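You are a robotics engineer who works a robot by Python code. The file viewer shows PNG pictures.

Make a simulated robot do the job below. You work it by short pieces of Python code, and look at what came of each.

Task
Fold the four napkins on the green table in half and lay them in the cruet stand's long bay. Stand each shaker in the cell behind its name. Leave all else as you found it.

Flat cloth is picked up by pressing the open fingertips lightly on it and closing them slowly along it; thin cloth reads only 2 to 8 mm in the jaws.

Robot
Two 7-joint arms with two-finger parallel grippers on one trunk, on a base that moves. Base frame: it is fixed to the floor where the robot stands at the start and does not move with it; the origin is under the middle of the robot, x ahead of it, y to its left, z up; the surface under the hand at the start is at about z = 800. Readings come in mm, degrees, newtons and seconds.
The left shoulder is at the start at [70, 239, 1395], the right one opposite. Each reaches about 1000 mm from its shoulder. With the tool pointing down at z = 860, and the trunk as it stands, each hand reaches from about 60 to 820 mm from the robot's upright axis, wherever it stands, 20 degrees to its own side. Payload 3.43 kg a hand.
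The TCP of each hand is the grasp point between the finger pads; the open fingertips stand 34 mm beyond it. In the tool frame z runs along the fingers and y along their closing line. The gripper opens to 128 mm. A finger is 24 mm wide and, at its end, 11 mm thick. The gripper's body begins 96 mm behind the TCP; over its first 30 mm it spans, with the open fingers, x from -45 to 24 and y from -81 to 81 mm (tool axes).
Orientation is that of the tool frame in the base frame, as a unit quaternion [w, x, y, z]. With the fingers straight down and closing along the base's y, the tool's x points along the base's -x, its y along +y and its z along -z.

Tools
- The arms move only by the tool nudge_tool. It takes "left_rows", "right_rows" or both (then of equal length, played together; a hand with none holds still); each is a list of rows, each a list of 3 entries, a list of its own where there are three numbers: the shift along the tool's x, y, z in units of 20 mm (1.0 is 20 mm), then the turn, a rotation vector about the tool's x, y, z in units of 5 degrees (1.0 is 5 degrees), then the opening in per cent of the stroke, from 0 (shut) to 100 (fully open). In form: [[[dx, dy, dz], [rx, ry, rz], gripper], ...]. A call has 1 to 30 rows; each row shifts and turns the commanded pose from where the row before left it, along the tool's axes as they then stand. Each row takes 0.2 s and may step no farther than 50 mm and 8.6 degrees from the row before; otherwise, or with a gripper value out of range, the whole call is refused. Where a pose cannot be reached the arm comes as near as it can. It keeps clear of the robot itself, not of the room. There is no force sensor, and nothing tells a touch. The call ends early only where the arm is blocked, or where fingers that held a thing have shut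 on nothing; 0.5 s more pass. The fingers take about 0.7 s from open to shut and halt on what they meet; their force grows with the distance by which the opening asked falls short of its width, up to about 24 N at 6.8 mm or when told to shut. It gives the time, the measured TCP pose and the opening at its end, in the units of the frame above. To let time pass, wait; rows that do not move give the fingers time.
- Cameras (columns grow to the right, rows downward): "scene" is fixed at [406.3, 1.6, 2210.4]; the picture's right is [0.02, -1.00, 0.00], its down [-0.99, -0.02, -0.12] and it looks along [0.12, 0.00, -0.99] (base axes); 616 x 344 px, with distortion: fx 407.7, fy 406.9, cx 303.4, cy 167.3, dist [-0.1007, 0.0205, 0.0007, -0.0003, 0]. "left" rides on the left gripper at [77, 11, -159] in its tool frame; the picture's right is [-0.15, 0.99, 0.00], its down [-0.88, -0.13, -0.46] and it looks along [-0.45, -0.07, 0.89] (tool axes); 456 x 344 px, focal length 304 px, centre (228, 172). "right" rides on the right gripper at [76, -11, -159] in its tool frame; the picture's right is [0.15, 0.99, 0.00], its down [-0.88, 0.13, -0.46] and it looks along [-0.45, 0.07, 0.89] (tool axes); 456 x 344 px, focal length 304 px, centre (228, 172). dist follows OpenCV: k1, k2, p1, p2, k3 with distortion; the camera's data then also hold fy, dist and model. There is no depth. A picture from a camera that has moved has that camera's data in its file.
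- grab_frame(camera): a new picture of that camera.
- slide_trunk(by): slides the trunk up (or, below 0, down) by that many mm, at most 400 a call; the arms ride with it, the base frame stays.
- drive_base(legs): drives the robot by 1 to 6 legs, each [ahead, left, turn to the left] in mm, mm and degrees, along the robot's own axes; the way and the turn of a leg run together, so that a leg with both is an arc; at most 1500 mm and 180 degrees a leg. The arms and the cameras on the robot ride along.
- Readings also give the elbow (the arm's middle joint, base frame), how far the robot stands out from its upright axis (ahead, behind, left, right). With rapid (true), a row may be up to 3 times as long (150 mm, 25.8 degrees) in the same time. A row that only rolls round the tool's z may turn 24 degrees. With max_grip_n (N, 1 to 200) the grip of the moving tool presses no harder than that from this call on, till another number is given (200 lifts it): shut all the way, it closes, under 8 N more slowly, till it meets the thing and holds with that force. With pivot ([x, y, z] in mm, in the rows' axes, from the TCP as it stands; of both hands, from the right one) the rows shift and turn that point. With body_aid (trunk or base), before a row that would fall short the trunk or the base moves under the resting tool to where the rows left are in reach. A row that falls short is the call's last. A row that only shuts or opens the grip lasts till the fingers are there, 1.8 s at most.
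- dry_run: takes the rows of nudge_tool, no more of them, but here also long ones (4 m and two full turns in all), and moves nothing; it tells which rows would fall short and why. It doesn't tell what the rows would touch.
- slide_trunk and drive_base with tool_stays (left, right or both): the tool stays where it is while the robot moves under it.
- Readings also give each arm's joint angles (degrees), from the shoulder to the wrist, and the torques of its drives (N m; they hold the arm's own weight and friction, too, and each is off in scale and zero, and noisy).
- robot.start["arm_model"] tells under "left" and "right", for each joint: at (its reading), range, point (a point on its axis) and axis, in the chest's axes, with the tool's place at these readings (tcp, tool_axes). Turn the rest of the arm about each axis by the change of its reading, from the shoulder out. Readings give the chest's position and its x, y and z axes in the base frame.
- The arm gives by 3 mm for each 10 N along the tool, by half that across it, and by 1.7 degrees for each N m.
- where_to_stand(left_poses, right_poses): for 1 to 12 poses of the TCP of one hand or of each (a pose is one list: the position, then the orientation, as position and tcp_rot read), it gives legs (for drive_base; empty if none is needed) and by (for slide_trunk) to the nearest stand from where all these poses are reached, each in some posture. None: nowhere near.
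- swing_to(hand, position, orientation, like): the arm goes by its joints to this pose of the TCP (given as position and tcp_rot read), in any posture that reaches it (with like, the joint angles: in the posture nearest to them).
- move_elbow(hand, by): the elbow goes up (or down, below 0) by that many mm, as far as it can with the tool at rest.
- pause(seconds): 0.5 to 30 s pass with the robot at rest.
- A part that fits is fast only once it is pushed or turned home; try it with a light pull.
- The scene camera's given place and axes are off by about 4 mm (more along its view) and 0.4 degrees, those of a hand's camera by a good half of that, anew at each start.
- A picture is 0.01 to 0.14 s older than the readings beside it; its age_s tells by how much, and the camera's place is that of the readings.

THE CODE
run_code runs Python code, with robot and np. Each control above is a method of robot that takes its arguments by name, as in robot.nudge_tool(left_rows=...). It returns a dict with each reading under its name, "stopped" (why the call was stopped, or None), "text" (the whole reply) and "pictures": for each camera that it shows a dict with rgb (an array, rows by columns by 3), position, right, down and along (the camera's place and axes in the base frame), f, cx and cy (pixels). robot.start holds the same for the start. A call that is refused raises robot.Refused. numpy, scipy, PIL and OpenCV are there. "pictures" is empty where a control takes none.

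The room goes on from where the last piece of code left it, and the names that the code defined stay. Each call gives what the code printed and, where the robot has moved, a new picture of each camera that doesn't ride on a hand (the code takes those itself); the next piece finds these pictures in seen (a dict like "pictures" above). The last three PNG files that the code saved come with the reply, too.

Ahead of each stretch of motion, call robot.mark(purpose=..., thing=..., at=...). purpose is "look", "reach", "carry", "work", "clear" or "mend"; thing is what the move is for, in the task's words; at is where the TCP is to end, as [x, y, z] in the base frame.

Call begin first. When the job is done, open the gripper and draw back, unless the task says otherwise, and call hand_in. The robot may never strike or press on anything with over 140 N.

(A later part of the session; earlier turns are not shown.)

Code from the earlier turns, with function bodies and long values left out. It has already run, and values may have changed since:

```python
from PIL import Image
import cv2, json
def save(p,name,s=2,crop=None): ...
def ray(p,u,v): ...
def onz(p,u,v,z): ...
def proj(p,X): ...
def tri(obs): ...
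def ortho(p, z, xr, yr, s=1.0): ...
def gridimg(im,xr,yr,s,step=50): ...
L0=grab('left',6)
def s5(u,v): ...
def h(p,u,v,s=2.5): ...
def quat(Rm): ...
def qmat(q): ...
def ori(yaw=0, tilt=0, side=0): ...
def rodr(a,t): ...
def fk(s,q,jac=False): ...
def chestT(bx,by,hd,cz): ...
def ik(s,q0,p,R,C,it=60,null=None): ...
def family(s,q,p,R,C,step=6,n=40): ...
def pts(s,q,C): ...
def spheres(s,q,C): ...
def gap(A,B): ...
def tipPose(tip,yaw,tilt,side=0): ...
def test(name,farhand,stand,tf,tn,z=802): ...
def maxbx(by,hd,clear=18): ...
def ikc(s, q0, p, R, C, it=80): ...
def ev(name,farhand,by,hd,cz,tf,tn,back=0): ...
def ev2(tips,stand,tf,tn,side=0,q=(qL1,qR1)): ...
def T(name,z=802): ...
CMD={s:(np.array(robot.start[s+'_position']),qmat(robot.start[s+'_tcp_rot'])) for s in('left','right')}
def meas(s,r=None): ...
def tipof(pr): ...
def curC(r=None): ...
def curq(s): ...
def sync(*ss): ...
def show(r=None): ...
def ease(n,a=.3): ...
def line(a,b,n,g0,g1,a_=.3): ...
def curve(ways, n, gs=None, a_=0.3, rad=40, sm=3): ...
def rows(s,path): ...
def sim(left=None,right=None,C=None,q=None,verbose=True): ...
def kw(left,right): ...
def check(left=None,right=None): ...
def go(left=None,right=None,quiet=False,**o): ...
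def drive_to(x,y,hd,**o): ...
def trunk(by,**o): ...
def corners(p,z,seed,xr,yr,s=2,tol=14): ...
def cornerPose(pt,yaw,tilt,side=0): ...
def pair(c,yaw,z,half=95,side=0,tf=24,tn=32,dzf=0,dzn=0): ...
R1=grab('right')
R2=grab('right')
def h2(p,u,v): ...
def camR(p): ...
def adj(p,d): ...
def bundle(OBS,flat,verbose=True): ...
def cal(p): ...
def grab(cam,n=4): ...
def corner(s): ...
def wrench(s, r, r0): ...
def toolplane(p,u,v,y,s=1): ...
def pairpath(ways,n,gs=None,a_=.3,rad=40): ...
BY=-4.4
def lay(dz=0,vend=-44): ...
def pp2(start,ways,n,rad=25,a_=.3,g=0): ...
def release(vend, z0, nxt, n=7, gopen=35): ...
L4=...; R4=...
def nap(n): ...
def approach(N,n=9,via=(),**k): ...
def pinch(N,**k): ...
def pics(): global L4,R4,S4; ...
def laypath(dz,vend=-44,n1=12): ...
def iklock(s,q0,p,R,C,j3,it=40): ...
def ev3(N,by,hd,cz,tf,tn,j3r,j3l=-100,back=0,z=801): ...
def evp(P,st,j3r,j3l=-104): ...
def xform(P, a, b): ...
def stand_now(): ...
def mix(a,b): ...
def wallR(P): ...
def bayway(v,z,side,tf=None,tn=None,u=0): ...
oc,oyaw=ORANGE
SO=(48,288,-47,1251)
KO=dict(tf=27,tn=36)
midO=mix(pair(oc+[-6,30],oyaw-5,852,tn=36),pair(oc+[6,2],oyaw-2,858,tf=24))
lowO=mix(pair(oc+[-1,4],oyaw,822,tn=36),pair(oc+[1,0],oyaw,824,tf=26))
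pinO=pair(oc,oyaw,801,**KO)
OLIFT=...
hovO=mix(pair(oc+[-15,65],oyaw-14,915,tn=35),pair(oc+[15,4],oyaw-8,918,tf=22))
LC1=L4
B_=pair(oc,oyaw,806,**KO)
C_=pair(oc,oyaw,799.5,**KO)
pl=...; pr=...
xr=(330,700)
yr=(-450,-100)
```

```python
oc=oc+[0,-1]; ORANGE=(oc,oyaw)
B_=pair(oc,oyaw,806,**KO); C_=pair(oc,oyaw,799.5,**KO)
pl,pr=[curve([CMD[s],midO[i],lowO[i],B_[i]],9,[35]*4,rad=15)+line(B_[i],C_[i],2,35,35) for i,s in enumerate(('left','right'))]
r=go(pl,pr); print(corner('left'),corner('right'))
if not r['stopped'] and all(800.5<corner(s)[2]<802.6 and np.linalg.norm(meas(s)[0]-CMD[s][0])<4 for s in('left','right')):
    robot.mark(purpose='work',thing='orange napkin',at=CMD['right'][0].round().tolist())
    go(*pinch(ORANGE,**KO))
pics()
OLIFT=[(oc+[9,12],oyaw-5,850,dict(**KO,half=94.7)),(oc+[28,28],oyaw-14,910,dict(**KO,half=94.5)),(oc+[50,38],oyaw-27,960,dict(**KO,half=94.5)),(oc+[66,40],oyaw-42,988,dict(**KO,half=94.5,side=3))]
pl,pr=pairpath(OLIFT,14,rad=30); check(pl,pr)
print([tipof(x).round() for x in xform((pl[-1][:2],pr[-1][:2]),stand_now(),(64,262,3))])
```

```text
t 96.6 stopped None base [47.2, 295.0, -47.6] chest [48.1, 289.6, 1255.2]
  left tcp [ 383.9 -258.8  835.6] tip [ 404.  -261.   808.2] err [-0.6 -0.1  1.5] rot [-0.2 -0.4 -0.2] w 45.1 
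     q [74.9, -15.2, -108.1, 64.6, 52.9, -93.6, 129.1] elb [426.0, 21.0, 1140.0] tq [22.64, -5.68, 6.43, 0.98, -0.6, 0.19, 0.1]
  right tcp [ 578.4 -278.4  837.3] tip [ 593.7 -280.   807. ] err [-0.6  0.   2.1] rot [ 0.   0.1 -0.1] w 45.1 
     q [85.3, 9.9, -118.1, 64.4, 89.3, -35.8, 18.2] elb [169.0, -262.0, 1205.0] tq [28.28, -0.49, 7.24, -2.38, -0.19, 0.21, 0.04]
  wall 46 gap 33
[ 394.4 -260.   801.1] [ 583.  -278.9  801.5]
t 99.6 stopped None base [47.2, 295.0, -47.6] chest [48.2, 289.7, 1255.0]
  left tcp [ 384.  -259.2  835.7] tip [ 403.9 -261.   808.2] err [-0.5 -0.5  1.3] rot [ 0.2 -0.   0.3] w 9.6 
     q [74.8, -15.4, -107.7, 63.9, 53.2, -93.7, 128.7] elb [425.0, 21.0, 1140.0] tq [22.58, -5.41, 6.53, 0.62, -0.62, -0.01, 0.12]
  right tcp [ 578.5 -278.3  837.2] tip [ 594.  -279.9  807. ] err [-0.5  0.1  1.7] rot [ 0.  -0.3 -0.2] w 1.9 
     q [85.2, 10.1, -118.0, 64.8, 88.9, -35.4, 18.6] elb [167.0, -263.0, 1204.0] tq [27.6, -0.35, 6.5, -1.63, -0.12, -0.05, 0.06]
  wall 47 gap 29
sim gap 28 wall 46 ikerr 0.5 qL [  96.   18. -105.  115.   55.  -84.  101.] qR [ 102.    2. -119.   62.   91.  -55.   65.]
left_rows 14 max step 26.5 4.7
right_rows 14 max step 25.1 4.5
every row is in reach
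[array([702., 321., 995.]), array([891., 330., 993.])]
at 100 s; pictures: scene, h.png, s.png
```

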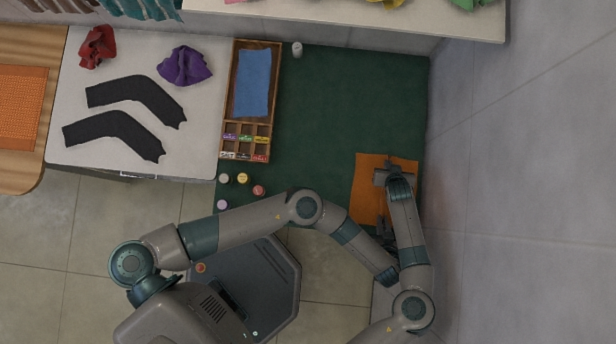

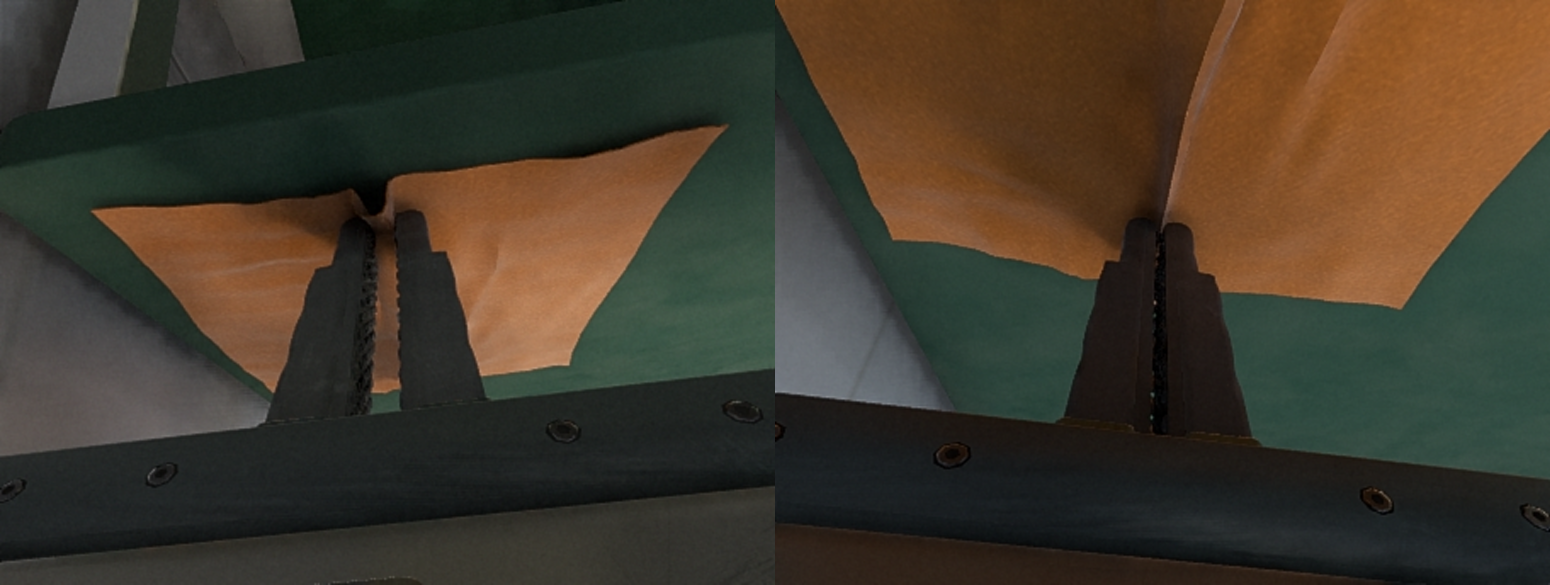

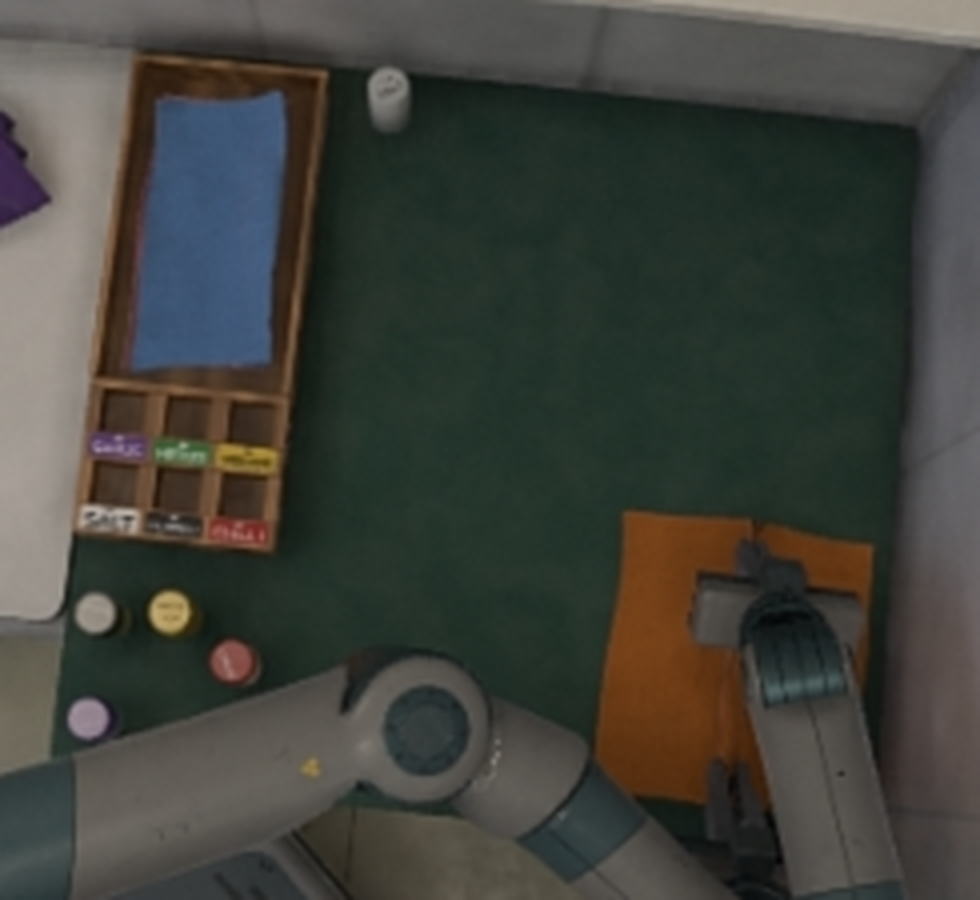

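```python
pl,pr=pairpath(OLIFT,15,rad=30)
if check(pl,pr):
    robot.mark(purpose='work',thing='orange napkin',at=pr[-1][0].round().tolist())
    go(pl,pr); pics()
```

```text
sim gap 28 wall 46 ikerr 0.5 qL [  96.   18. -105.  115.   55.  -84.  101.] qR [ 102.    2. -119.   62.   91.  -55.   65.]
left_rows 15 max step 24.8 4.4
right_rows 15 max step 23.5 4.2
every row is in reach
t 104.0 stopped None base [47.2, 295.0, -47.6] chest [50.0, 290.0, 1256.6]
  left tcp [ 483.5 -151.2 1022.9] tip [ 498.  -165.   995.4] err [-0.6  0.4  0.4] rot [0.  0.1 0.2] w 9.2 
     q [96.8, 17.8, -104.7, 115.4, 54.8, -84.9, 101.9] elb [624.0, 166.0, 1298.0] tq [24.25, -1.58, 9.07, -0.05, -0.81, -0.05, 0.05]
  right tcp [ 614.1 -294.9 1023.7] tip [ 625.7 -305.3  993.5] err [-0.7  0.9  0. ] rot [-0.1  0.   0.2] w 1.9 
     q [102.6, 2.9, -119.3, 64.6, 89.8, -54.6, 66.7] elb [206.0, -226.0, 1335.0] tq [30.95, 2.33, 7.05, -4.82, -0.67, 0.04, 0.06]
  wall 71 gap 49
at 104 s; pictures: scene, h.png, s.png
```

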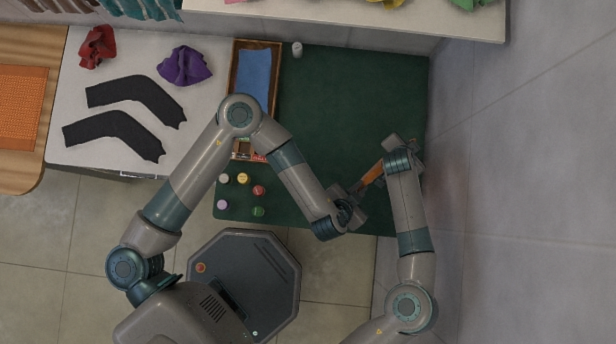

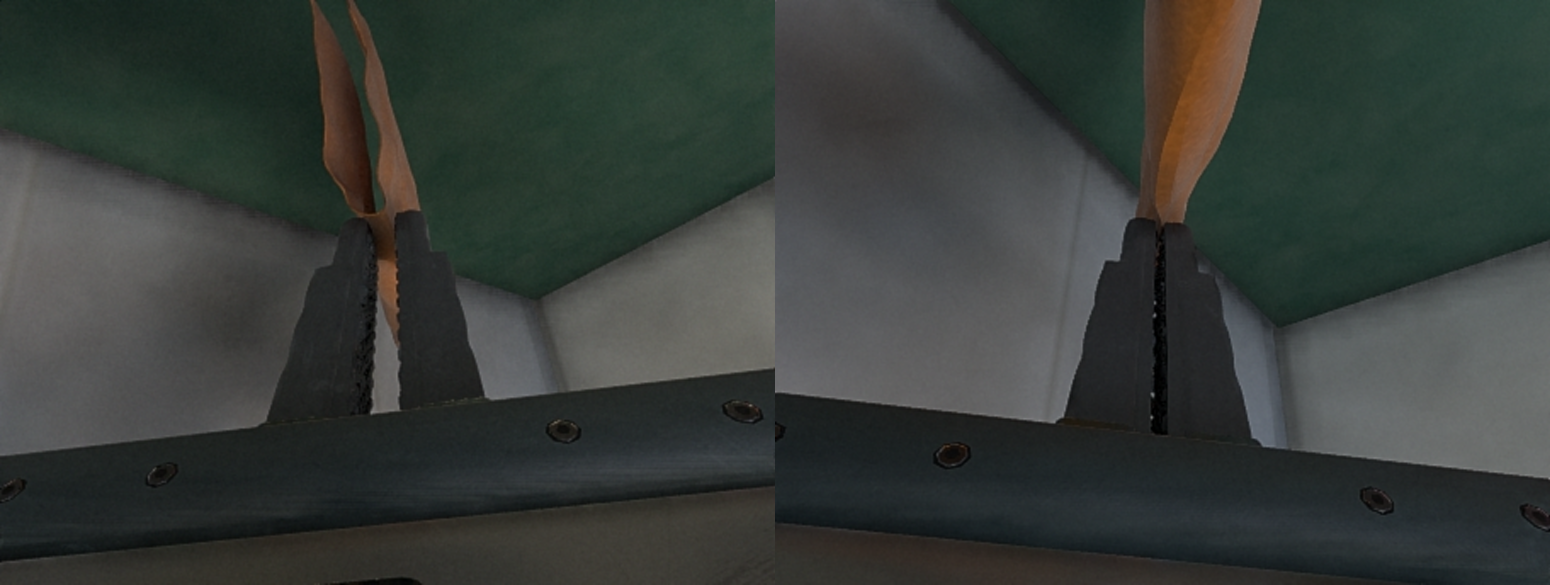

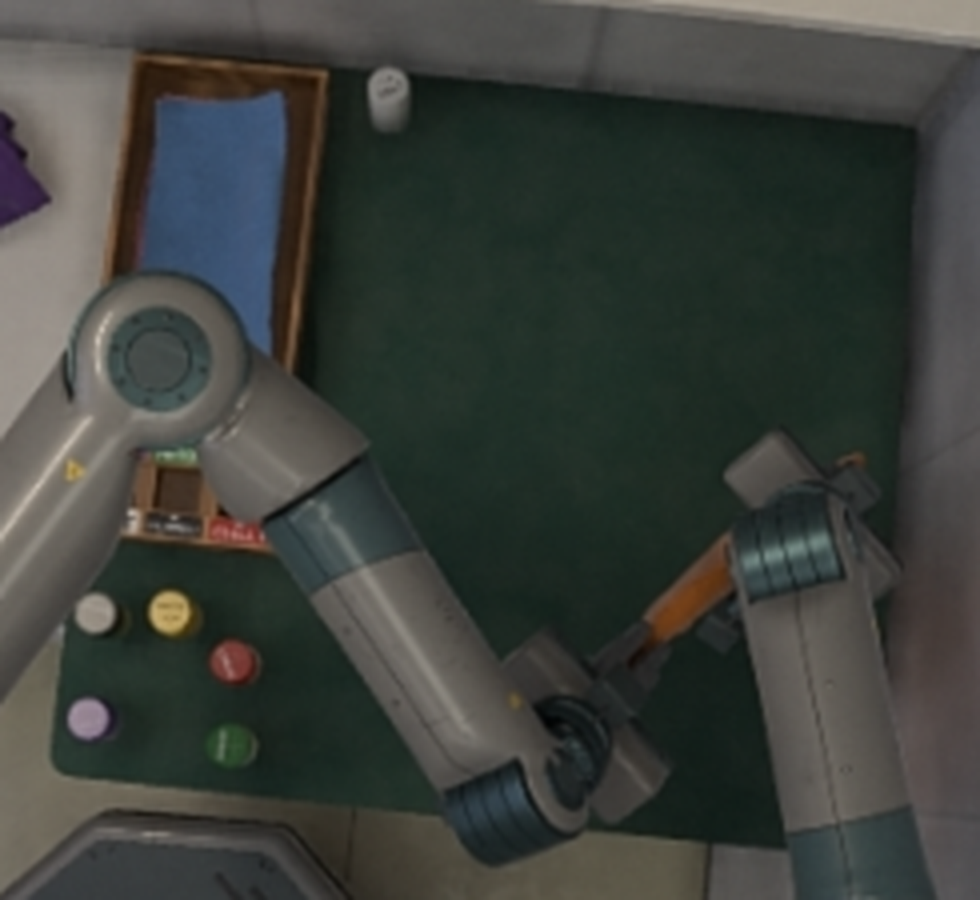

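```python
TF,TN=27,36
w=lay(18)[-1]; robot.mark(purpose='carry',thing='orange napkin',at=pair(*w[:3],**w[3])[1][0].round().tolist())
r=drive_to(56,260,2.5); print(corner('left'),corner('right'))
a1,b1=pp2((CMD['left'],CMD['right']),[bayway(108,978,14,u=-6),bayway(110,946,20)],8,rad=18)
a2,b2=pp2((a1[-1][:2],b1[-1][:2]),lay(18,-43),16,rad=12,a_=.2)
pl,pr=a1+a2,b1+b2
if check(pl,pr) and min(r['left_gripper_width'],r['right_gripper_width'])>1 and not r['stopped']:
    go(pl,pr); print(corner('left'),corner('right'))
pics()
```

```text
t 107.0 stopped None base [52.8, 259.4, 0.3] chest [59.4, 258.6, 1256.7]
  left tcp [ 677.6  284.4 1022.6] tip [697.5 286.  995.1] err [0. 0. 0.] rot [0. 0. 0.] w 9.6 
     q [96.8, 17.8, -104.7, 115.3, 54.8, -84.9, 101.9] elb [537.0, 602.0, 1298.0] tq [24.7, -1.2, 9.22, -0.25, -0.86, -0.16, 0.11]
  right tcp [ 871.6  285.3 1023.9] tip [887.1 286.9 993.7] err [0. 0. 0.] rot [0. 0. 0.] w 1.9 
     q [102.6, 2.9, -119.3, 64.7, 89.8, -54.6, 66.8] elb [546.9, 29.0, 1335.0] tq [30.75, 1.53, 6.96, -5.0, -0.52, 0.14, 0.02]
  wall 338 gap 48
[687.8 286.3 988.1] [876.4 287.1 988.2]
sim gap 48 wall 312 ikerr 0.5 qL [  83.   -7. -114.   74.   49.  -76.   87.] qR [  82.   12. -112.   42.   97.  -39.   42.]
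left_rows 24 max step 19.4 3.1
right_rows 24 max step 18.9 3.1
every row is in reach
t 113.1 stopped None base [52.8, 259.4, 0.2] chest [60.0, 257.6, 1260.0]
  left tcp [753.8 156.4 869.2] tip [774.3 162.1 842.7] err [ 0.2 -0.  -0.2] rot [ 0.2 -0.   0. ] w 9.2 
     q [82.0, -6.6, -112.6, 75.1, 48.1, -77.6, 86.6] elb [539.0, 422.0, 1189.0] tq [26.29, -2.4, 8.28, 0.11, -0.83, -0.25, 0.09]
  right tcp [947.6 141.9 870.5] tip [963.6 148.5 841.2] err [ 0.1  0.7 -0. ] rot [-0.   0.   0.1] w 1.9 
     q [82.2, 12.7, -110.3, 44.6, 93.0, -38.9, 44.2] elb [544.0, -42.0, 1192.0] tq [31.93, 0.09, 6.47, -2.8, -0.22, 0.3, 0.07]
  wall 303 gap 49
[764.7 164.6 835.8] [953.  150.8 836. ]
at 113 s; pictures: scene, h.png, s.png
```

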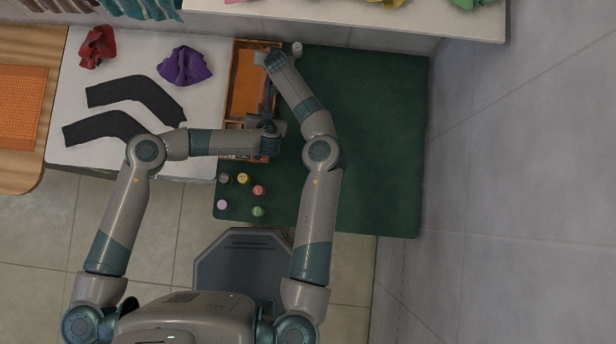

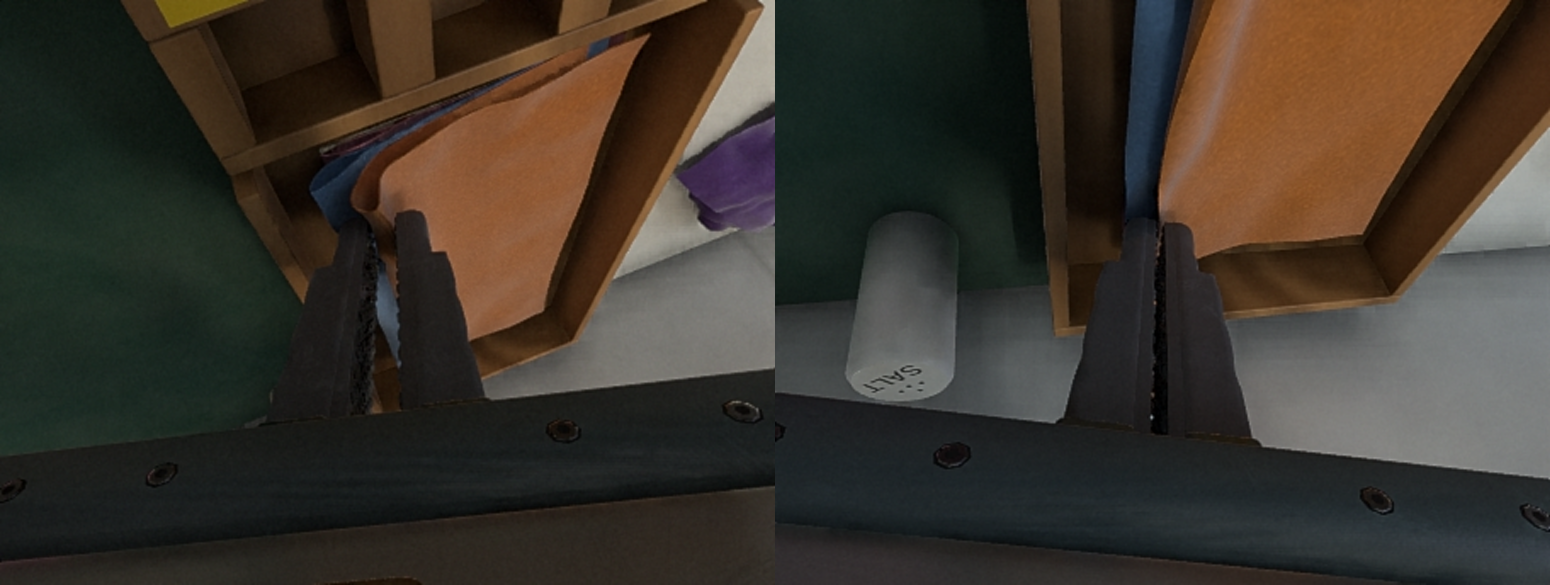

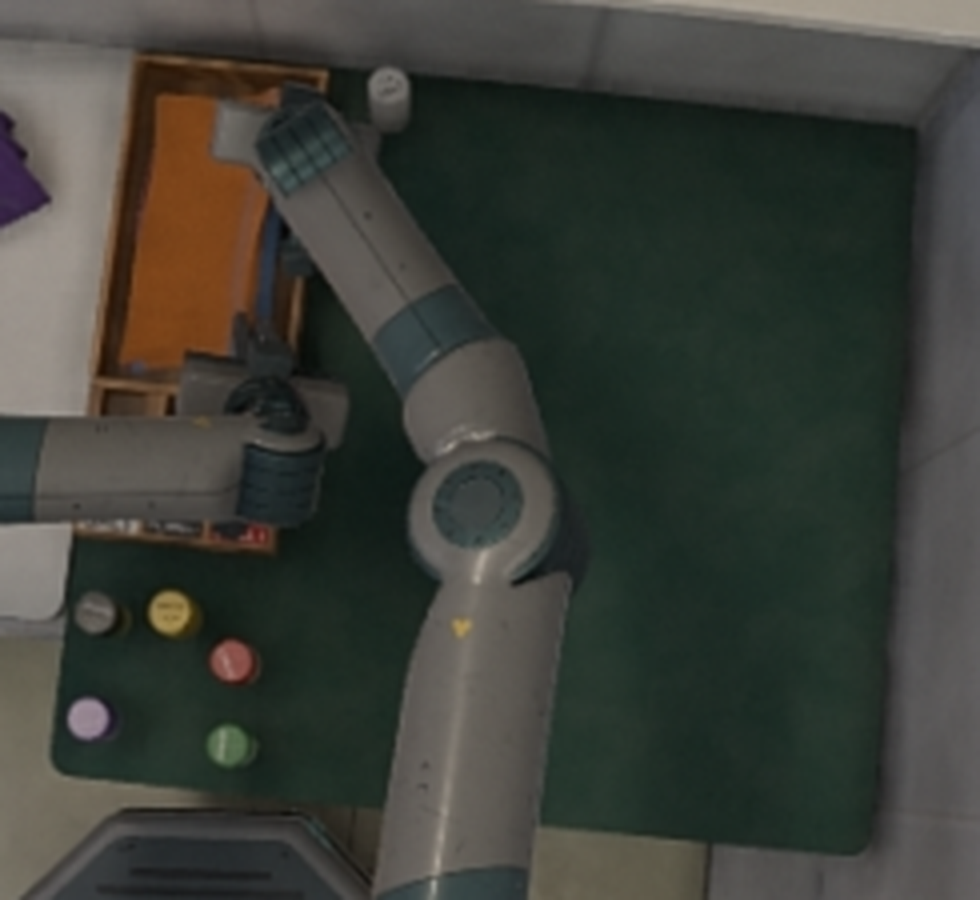

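```python
xr=(580,730);yr=(120,310)
ims=[gridimg(ortho(cal(p),838,xr,yr,4),xr,yr,4,10) for p in (L0,R1,LC1,R2)]
Image.fromarray(np.vstack([np.hstack(ims[:2]),np.hstack(ims[2:])])).save('o.png')
xr=(380,560);yr=(120,310)
ims=[gridimg(ortho(cal(p),871,xr,yr,4),xr,yr,4,10) for p in (L0,R1)]
Image.fromarray(np.hstack(ims)).save('o2.png')
C=curC()
for nm,xy in [('herb',(412,161)),('gar',(429,277)),('chilli',(480,160)),('cellses',(686,157)),('cellgar',(694,268))]:
    for yaw,tilt in [(-4.4,0),(-4.4,12),(-25,0)]:
        p,R=tipPose([*xy,846],yaw,tilt); q,e=iklock('left',[80,-5,-100,100,60,-95,100],p,R,C,-100); q2,e2=iklock('left',[80,-5,-100,100,60,-95,100],p+[0,0,90],R,C,-100); print(nm,yaw,tilt,q.round(),round(e),q2.round(),round(e2))
for nm,tip,yaw,tilt in [('salt',(987,46,848),0,32),('saltcell',(634,274,854),0,32),('saltcell',(634,274,854),20,32)]:
    p,R=tipPose(tip,yaw,tilt); q,e=iklock('right',curq('right'),p,R,C,-112); print(nm,q.round(),round(e),pts('right',q,C)[0][3].round())
```

```text
herb -4.4 0 [  74.    1. -100.  116.   71.  -88.  112.] 0 [  91.   -0. -100.  120.   86.  -81.  116.] 0
herb -4.4 12 [  69.   -1. -100.  123.   57.  -99.  119.] 0 [  89.   -4. -100.  127.   73.  -90.  127.] 0
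herb -25 0 [  74.    1. -100.  116.   71.  -88.   92.] 0 [  91.   -0. -100.  120.   86.  -81.   95.] 0
gar -4.4 0 [  74.   18. -100.  128.   69.  -88.  107.] 0 [  90.   17. -100.  132.   83.  -83.  111.] 0
gar -4.4 12 [  69.   17. -100.  135.   54.  -98.  114.] 0 [  87.   14. -100.  140.   70.  -92.  122.] 0
gar -25 0 [  74.   18. -100.  128.   69.  -88.   86.] 0 [  90.   17. -100.  132.   83.  -83.   90.] 0
chilli -4.4 0 [  77.    3. -100.  107.   75.  -84.  101.] 0 [  91.    3. -100.  111.   88.  -80.  104.] 0
chilli -4.4 12 [  74.    2. -100.  115.   60.  -92.  110.] 0 [  90.    1. -100.  119.   74.  -86.  115.] 0
chilli -25 0 [  77.    3. -100.  107.   75.  -84.   81.] 0 [  91.    3. -100.  111.   88.  -80.   83.] 0
cellses -4.4 0 [  81.   -1. -100.   68.   86.  -78.   66.] 0 [  91.   -0. -100.   72.   94.  -81.   67.] 0
cellses -4.4 12 [  80.    2. -100.   81.   70.  -76.   79.] 0 [  90.    3. -100.   85.   79.  -78.   80.] 0
cellses -25 0 [  81.   -1. -100.   68.   86.  -78.   45.] 0 [  91.   -0. -100.   72.   94.  -81.   47.] 0
cellgar -4.4 0 [  82.   13. -100.   80.   84.  -77.   64.] 0 [  91.   14. -100.   84.   92.  -80.   65.] 0
cellgar -4.4 12 [  81.   16. -100.   92.   68.  -75.   76.] 0 [  91.   17. -100.   96.   78.  -77.   77.] 0
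cellgar -25 0 [  82.   13. -100.   80.   84.  -77.   43.] 0 [  91.   14. -100.   84.   92.  -80.   44.] 0
salt [  82.   15. -112.   40.   84.  -41.   37.] 0 [ 543.  -59. 1191.]
saltcell [  83.   12. -112.  114.   43.  -83.  113.] 0 [ 547.  -39. 1197.]
saltcell [  83.   19. -112.  117.   39.  -71.   93.] 0 [ 537.  -91. 1197.]
at 113 s; pictures: o.png, o2.png
```

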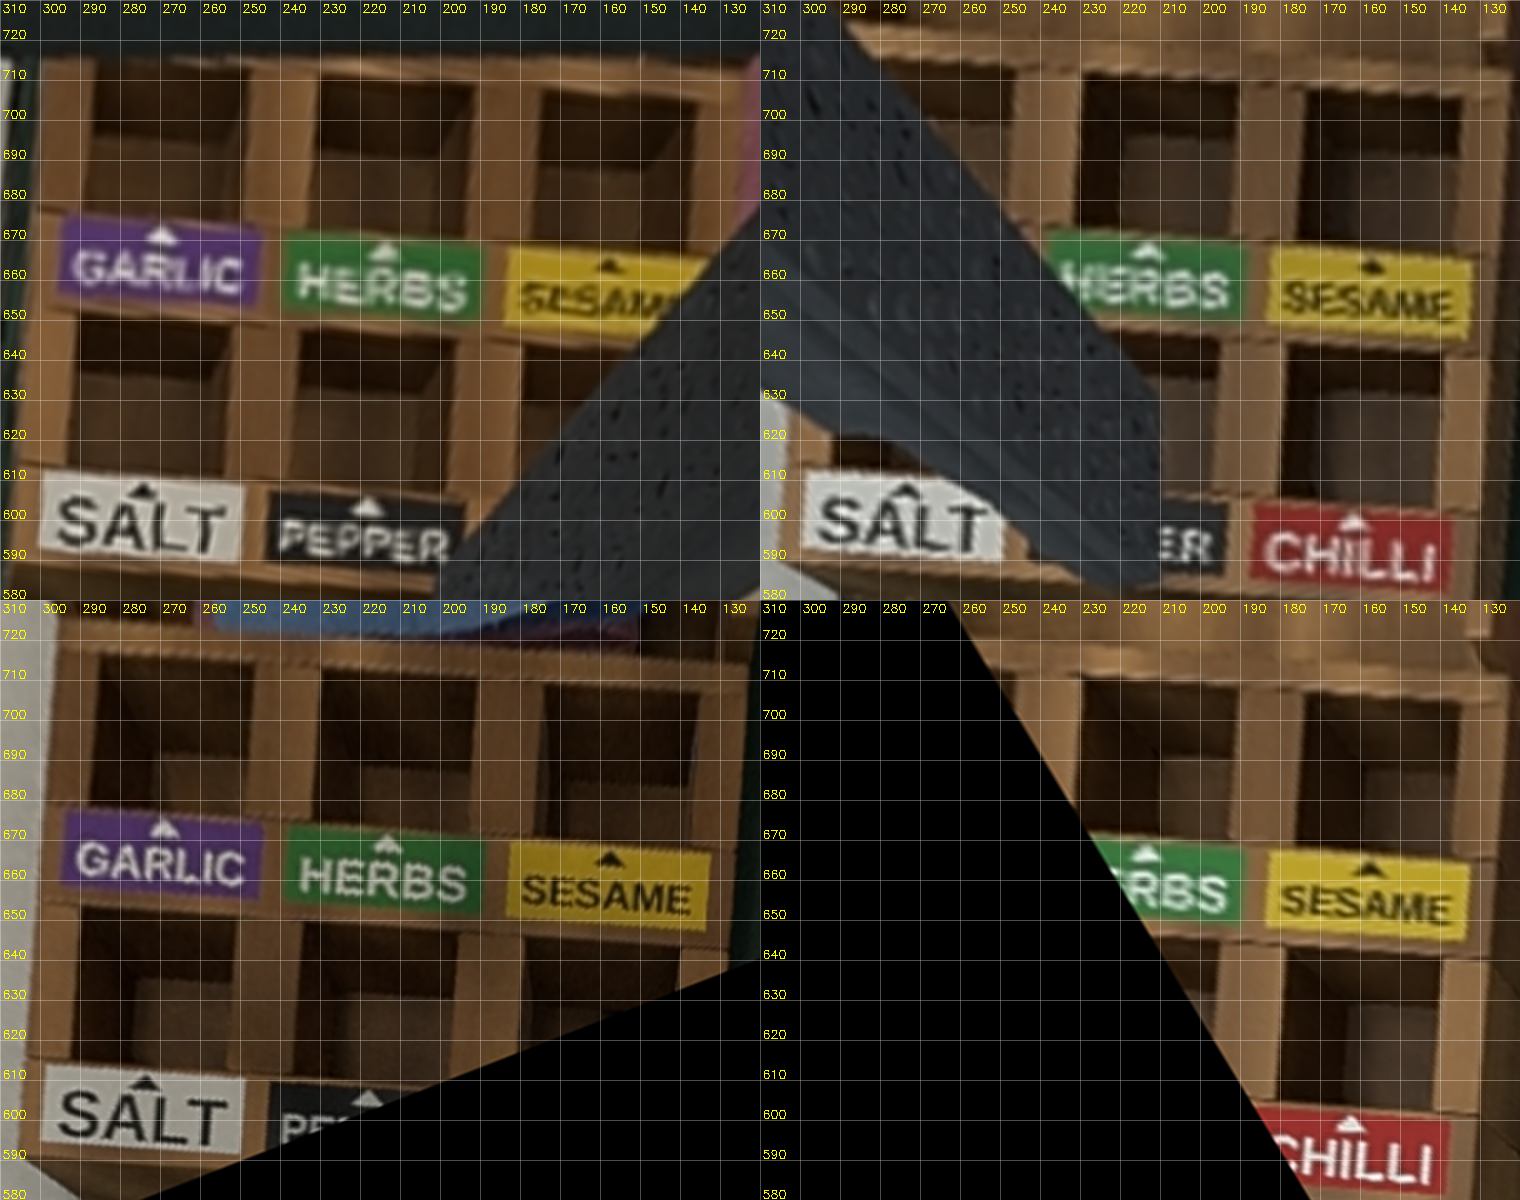

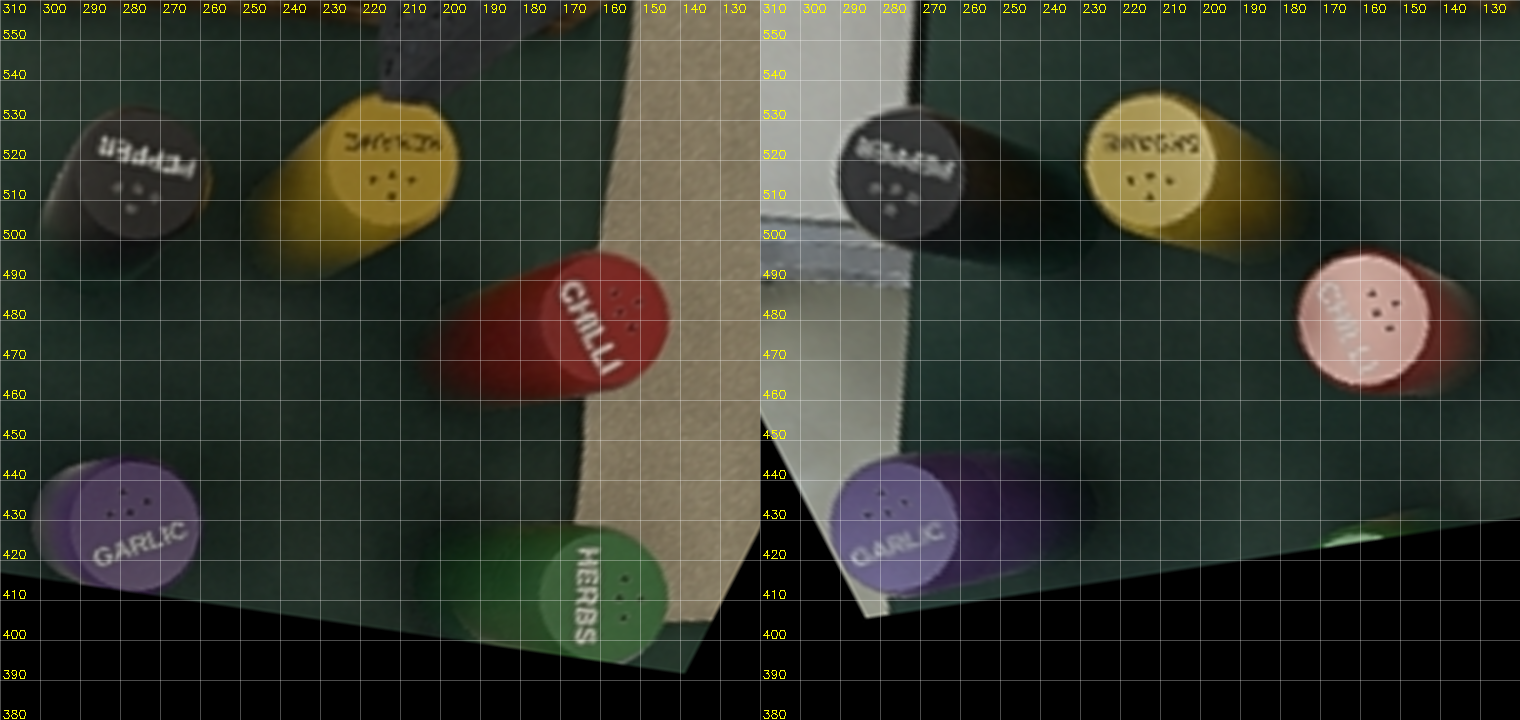

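```python
SH=dict(herbs=np.array([410.5,160.]),garlic=np.array([428.5,277.]),sesame=np.array([520.,212.3]),pepper=np.array([516.5,275.5]),chilli=np.array([480.3,159.5]),salt=np.array([983.,46.3]))
def bp(v,z,side): w=bayway(v,z,side); return pair(*w[:3],**w[3])
w0,w1,w2=bp(-46,836,15),bp(-46,839,15),bp(-49,900,13)
Lg=tipPose([*SH['herbs'],905],BY,0); Rg=tipPose([962,47,905],BY,29)
pre=lambda i:[(w0[i][0],w0[i][1],0),(w0[i][0]+[0,0,.5],w0[i][1],17),(w0[i][0]+[0,0,1.5],w0[i][1],17),(*w1[i],17)]
pl=pre(0)+curve([w1[0],w2[0],tipPose([660,163,935],BY,24,8),tipPose([470,160,930],BY,4),Lg],15,[17,17,30,41,41],rad=30)
pr=pre(1)+curve([w1[1],w2[1],tipPose([958,100,918],BY,28,6),Rg],10,[17,17,30,41],rad=20); pr+=[pr[-1]]*5
if check(pl,pr):
    robot.mark(purpose='clear',thing='orange napkin',at=w2[1][0].round().tolist())
    go(pl[:8],pr[:8],quiet=True) if False else None
    go(pl,pr); pics()
```

```text
sim gap 49 wall 265 ikerr 0.5 qL [ 80.   1. -96. 119.  78. -90. 114.] qR [  91.   18. -118.   52.   86.  -47.   48.]
left_rows 19 max step 36.0 4.3
right_rows 19 max step 19.1 3.2
every row is in reach
t 117.7 stopped None base [52.8, 259.4, 0.2] chest [59.4, 257.5, 1257.6]
  left tcp [410.6 161.  938.9] tip [410.7 160.9 904.9] err [ 0.1  1.  -0.1] rot [-0.1 -0.2  0. ] w 52.5 
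     q [81.2, 0.2, -96.2, 120.0, 78.7, -89.1, 115.8] elb [545.0, 470.0, 1189.0] tq [20.7, -2.51, 8.78, 1.92, -0.15, 0.09, -0.01]
  right tcp [945.6  49.4 934.8] tip [962.   48.4 905. ] err [0.  1.1 0.1] rot [0.4 0.1 0.1] w 51.1 
     q [92.9, 18.0, -120.8, 54.4, 87.5, -45.9, 49.3] elb [542.0, -83.0, 1262.0] tq [32.07, 0.01, 6.61, -4.35, -0.61, 0.13, -0.01]
  wall 261 gap 130
at 118 s; pictures: scene, h.png, s.png
```

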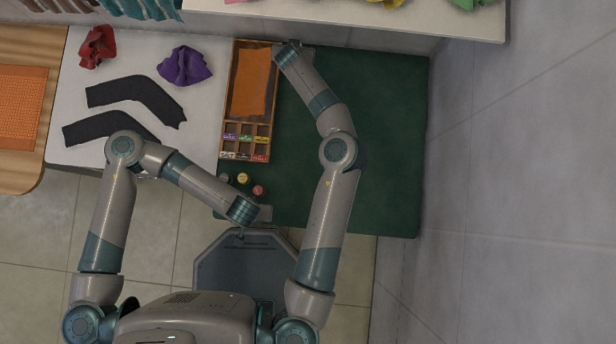

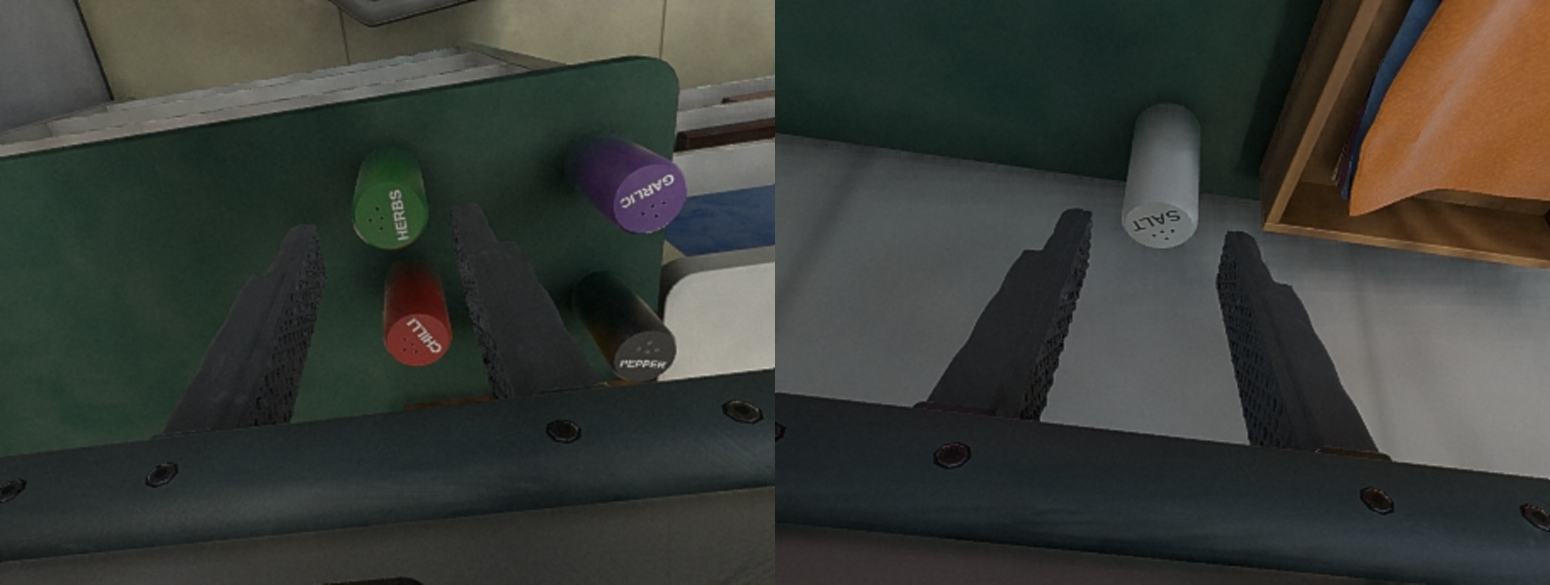

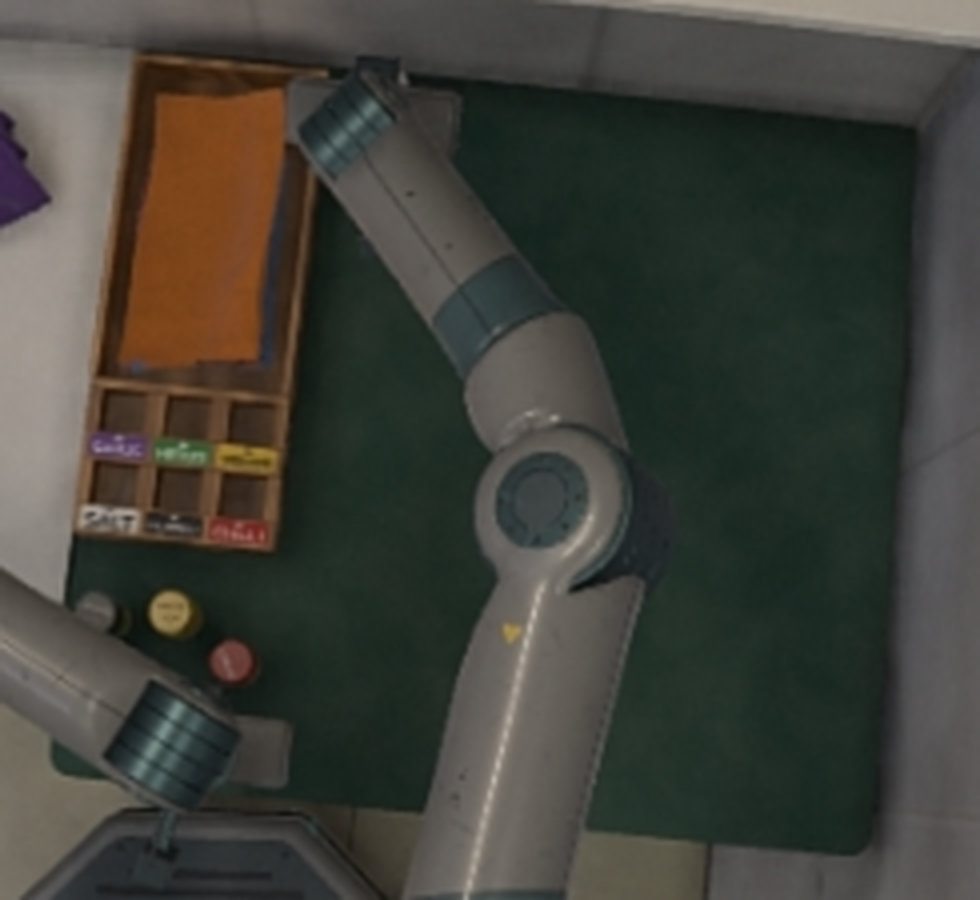

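```python
LH=grab('left',6);RH=grab('right',6)
def patch(p,c,z,half=26,s=8,rad=(16.2,17.7),gain=1.5):
    xr=(c[0]-half,c[0]+half);yr=(c[1]-half,c[1]+half); im=np.clip(ortho(cal(p),z,xr,yr,s)*float(gain),0,255).astype(np.uint8); m=int(half*s)
    for r_ in rad:
        for a in np.arange(0,360,6): cv2.circle(im,(int(m+r_*s*np.cos(np.radians(a))),int(m+r_*s*np.sin(np.radians(a)))),1,(255,255,0),-1)
    cv2.drawMarker(im,(m,m),(255,255,0),cv2.MARKER_CROSS,12,1); return im
ims=[patch(LH,SH[k],871) for k in('herbs','garlic','chilli')]+[patch(LH,SH['pepper'],871),patch(RH,SH['salt'],871),patch(L0,SH['herbs'],871)]
Image.fromarray(np.vstack([np.hstack(ims[:3]),np.hstack(ims[3:])])).save('o.png')
save(RH,'r.png',6,(270,0,456,170))
```

```text
at 118 s; pictures: o.png, r.png
```

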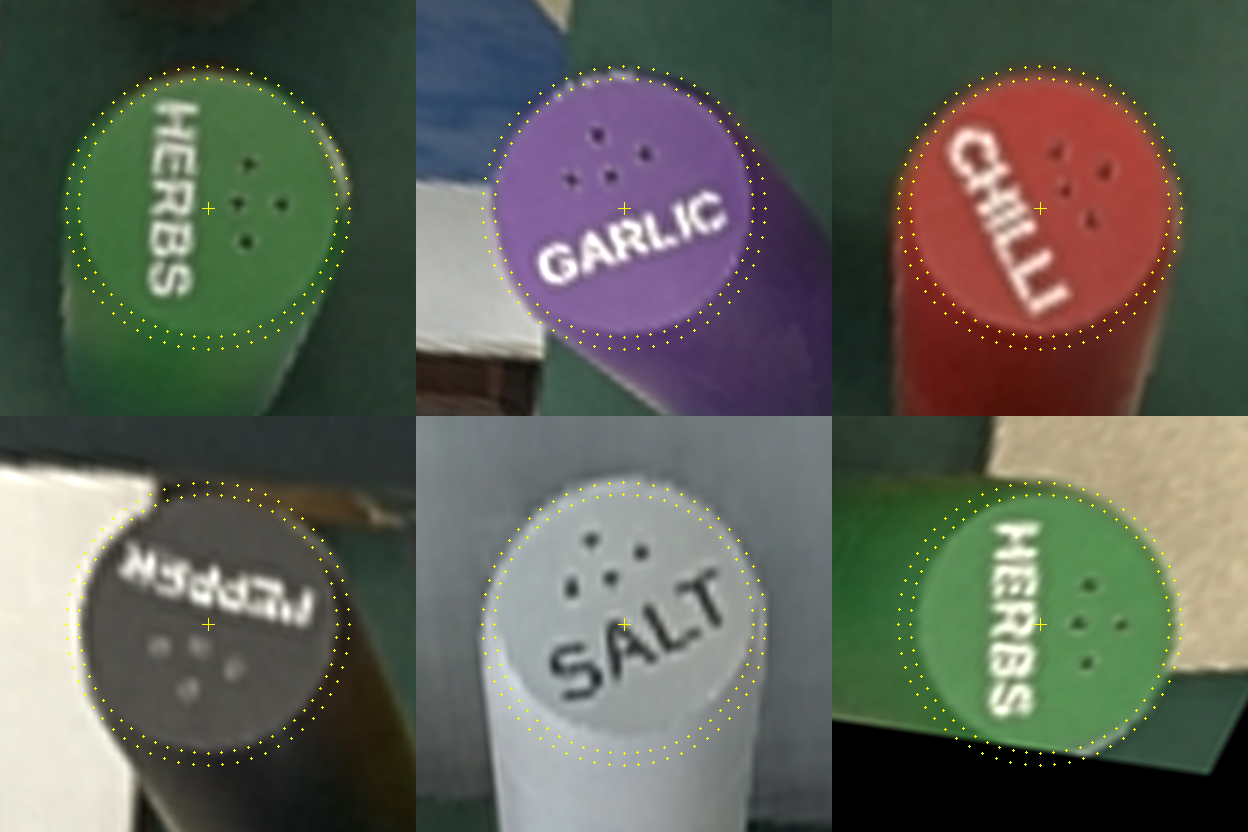

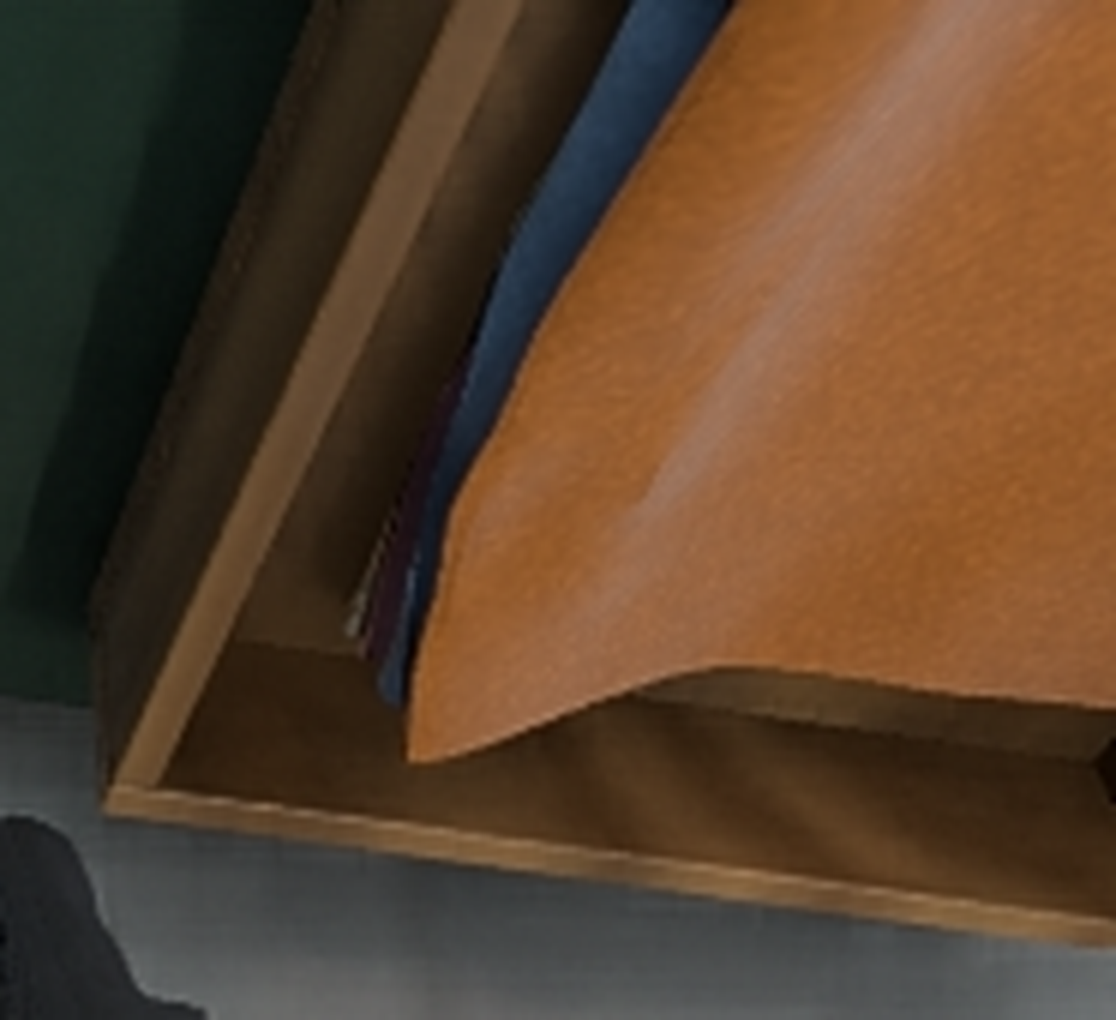

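```python
print('orange corner',tri([(cal(RH),338.2,126.6),(cal(S4),270.3,47.2)]))
SH.update(herbs=np.array([411,160.2]),garlic=np.array([429.3,277.4]),chilli=np.array([481,159.9]),pepper=np.array([517,275.3]),sesame=np.array([520.4,212.4]),salt=np.array([984.3,46.1]))
G=tipPose([*SH['herbs'],848],BY,0)
robot.mark(purpose='reach',thing='herbs shaker',at=G[0].round().tolist())
pl=line(CMD['left'],G,4,41,41)+[(*G,0)]
go(pl,max_grip_n=12)
LG=grab('left',4)
def tview(p,ztool,half=28,s=8,c=(0,0),rad=(16.2,17.8),gain=1.5):
    # view of the plane z=ztool of the tool; up = -x of tool, left = +y of tool
    tp,tR=p['tool']; a=np.arange(-half,half,1/s); X,Y=np.meshgrid(a+c[0],-a+c[1],indexing='ij')
    W=(tR@np.stack([X.ravel(),Y.ravel(),np.full(X.size,ztool)])).T+tp; uv=proj(cal(p),W).reshape(X.shape+(2,)).astype(np.float32)
    im=np.clip(cv2.remap(p['rgb'],uv[...,0],uv[...,1],cv2.INTER_CUBIC)*float(gain),0,255).astype(np.uint8); m=int(half*s)
    for r_ in rad:
        for an in np.arange(0,360,6): cv2.circle(im,(int(round(m+r_*s*np.cos(np.radians(an)))),int(round(m+r_*s*np.sin(np.radians(an))))),1,(255,255,0),-1)
    cv2.drawMarker(im,(m,m),(255,255,0),cv2.MARKER_CROSS,12,1); return im
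Image.fromarray(np.hstack([tview(LG,meas('left')[0][2]-871.5,s=12),cv2.resize(LG['rgb'],(891,672),interpolation=cv2.INTER_CUBIC)])).save('o.png')
```

```text
orange corner (array([986.3, 140.2, 852.4]), [0.3, 0.3])
t 120.0 stopped None base [52.8, 259.4, 0.2] chest [59.4, 257.6, 1257.0]
  left tcp [411.4 160.7 882.1] tip [411.3 160.8 848.1] err [0.4 0.5 0.1] rot [0.2 0.2 0. ] w 35.5 
     q [76.9, 0.2, -101.6, 116.9, 73.1, -86.0, 114.0] elb [538.0, 471.0, 1154.0] tq [21.05, -3.06, 8.56, 2.74, -0.13, -0.04, 0.05]
  right tcp [945.6  49.4 934.8] tip [962.   48.4 905. ] err [0.  1.1 0.1] rot [0.4 0.1 0.1] w 51.1 
     q [92.9, 18.0, -120.8, 54.4, 87.5, -46.0, 49.3] elb [542.0, -83.0, 1262.0] tq [31.84, 0.14, 6.27, -4.35, -0.56, 0.15, 0.08]
  wall 261 gap 156
at 120 s; pictures: scene, o.png
```

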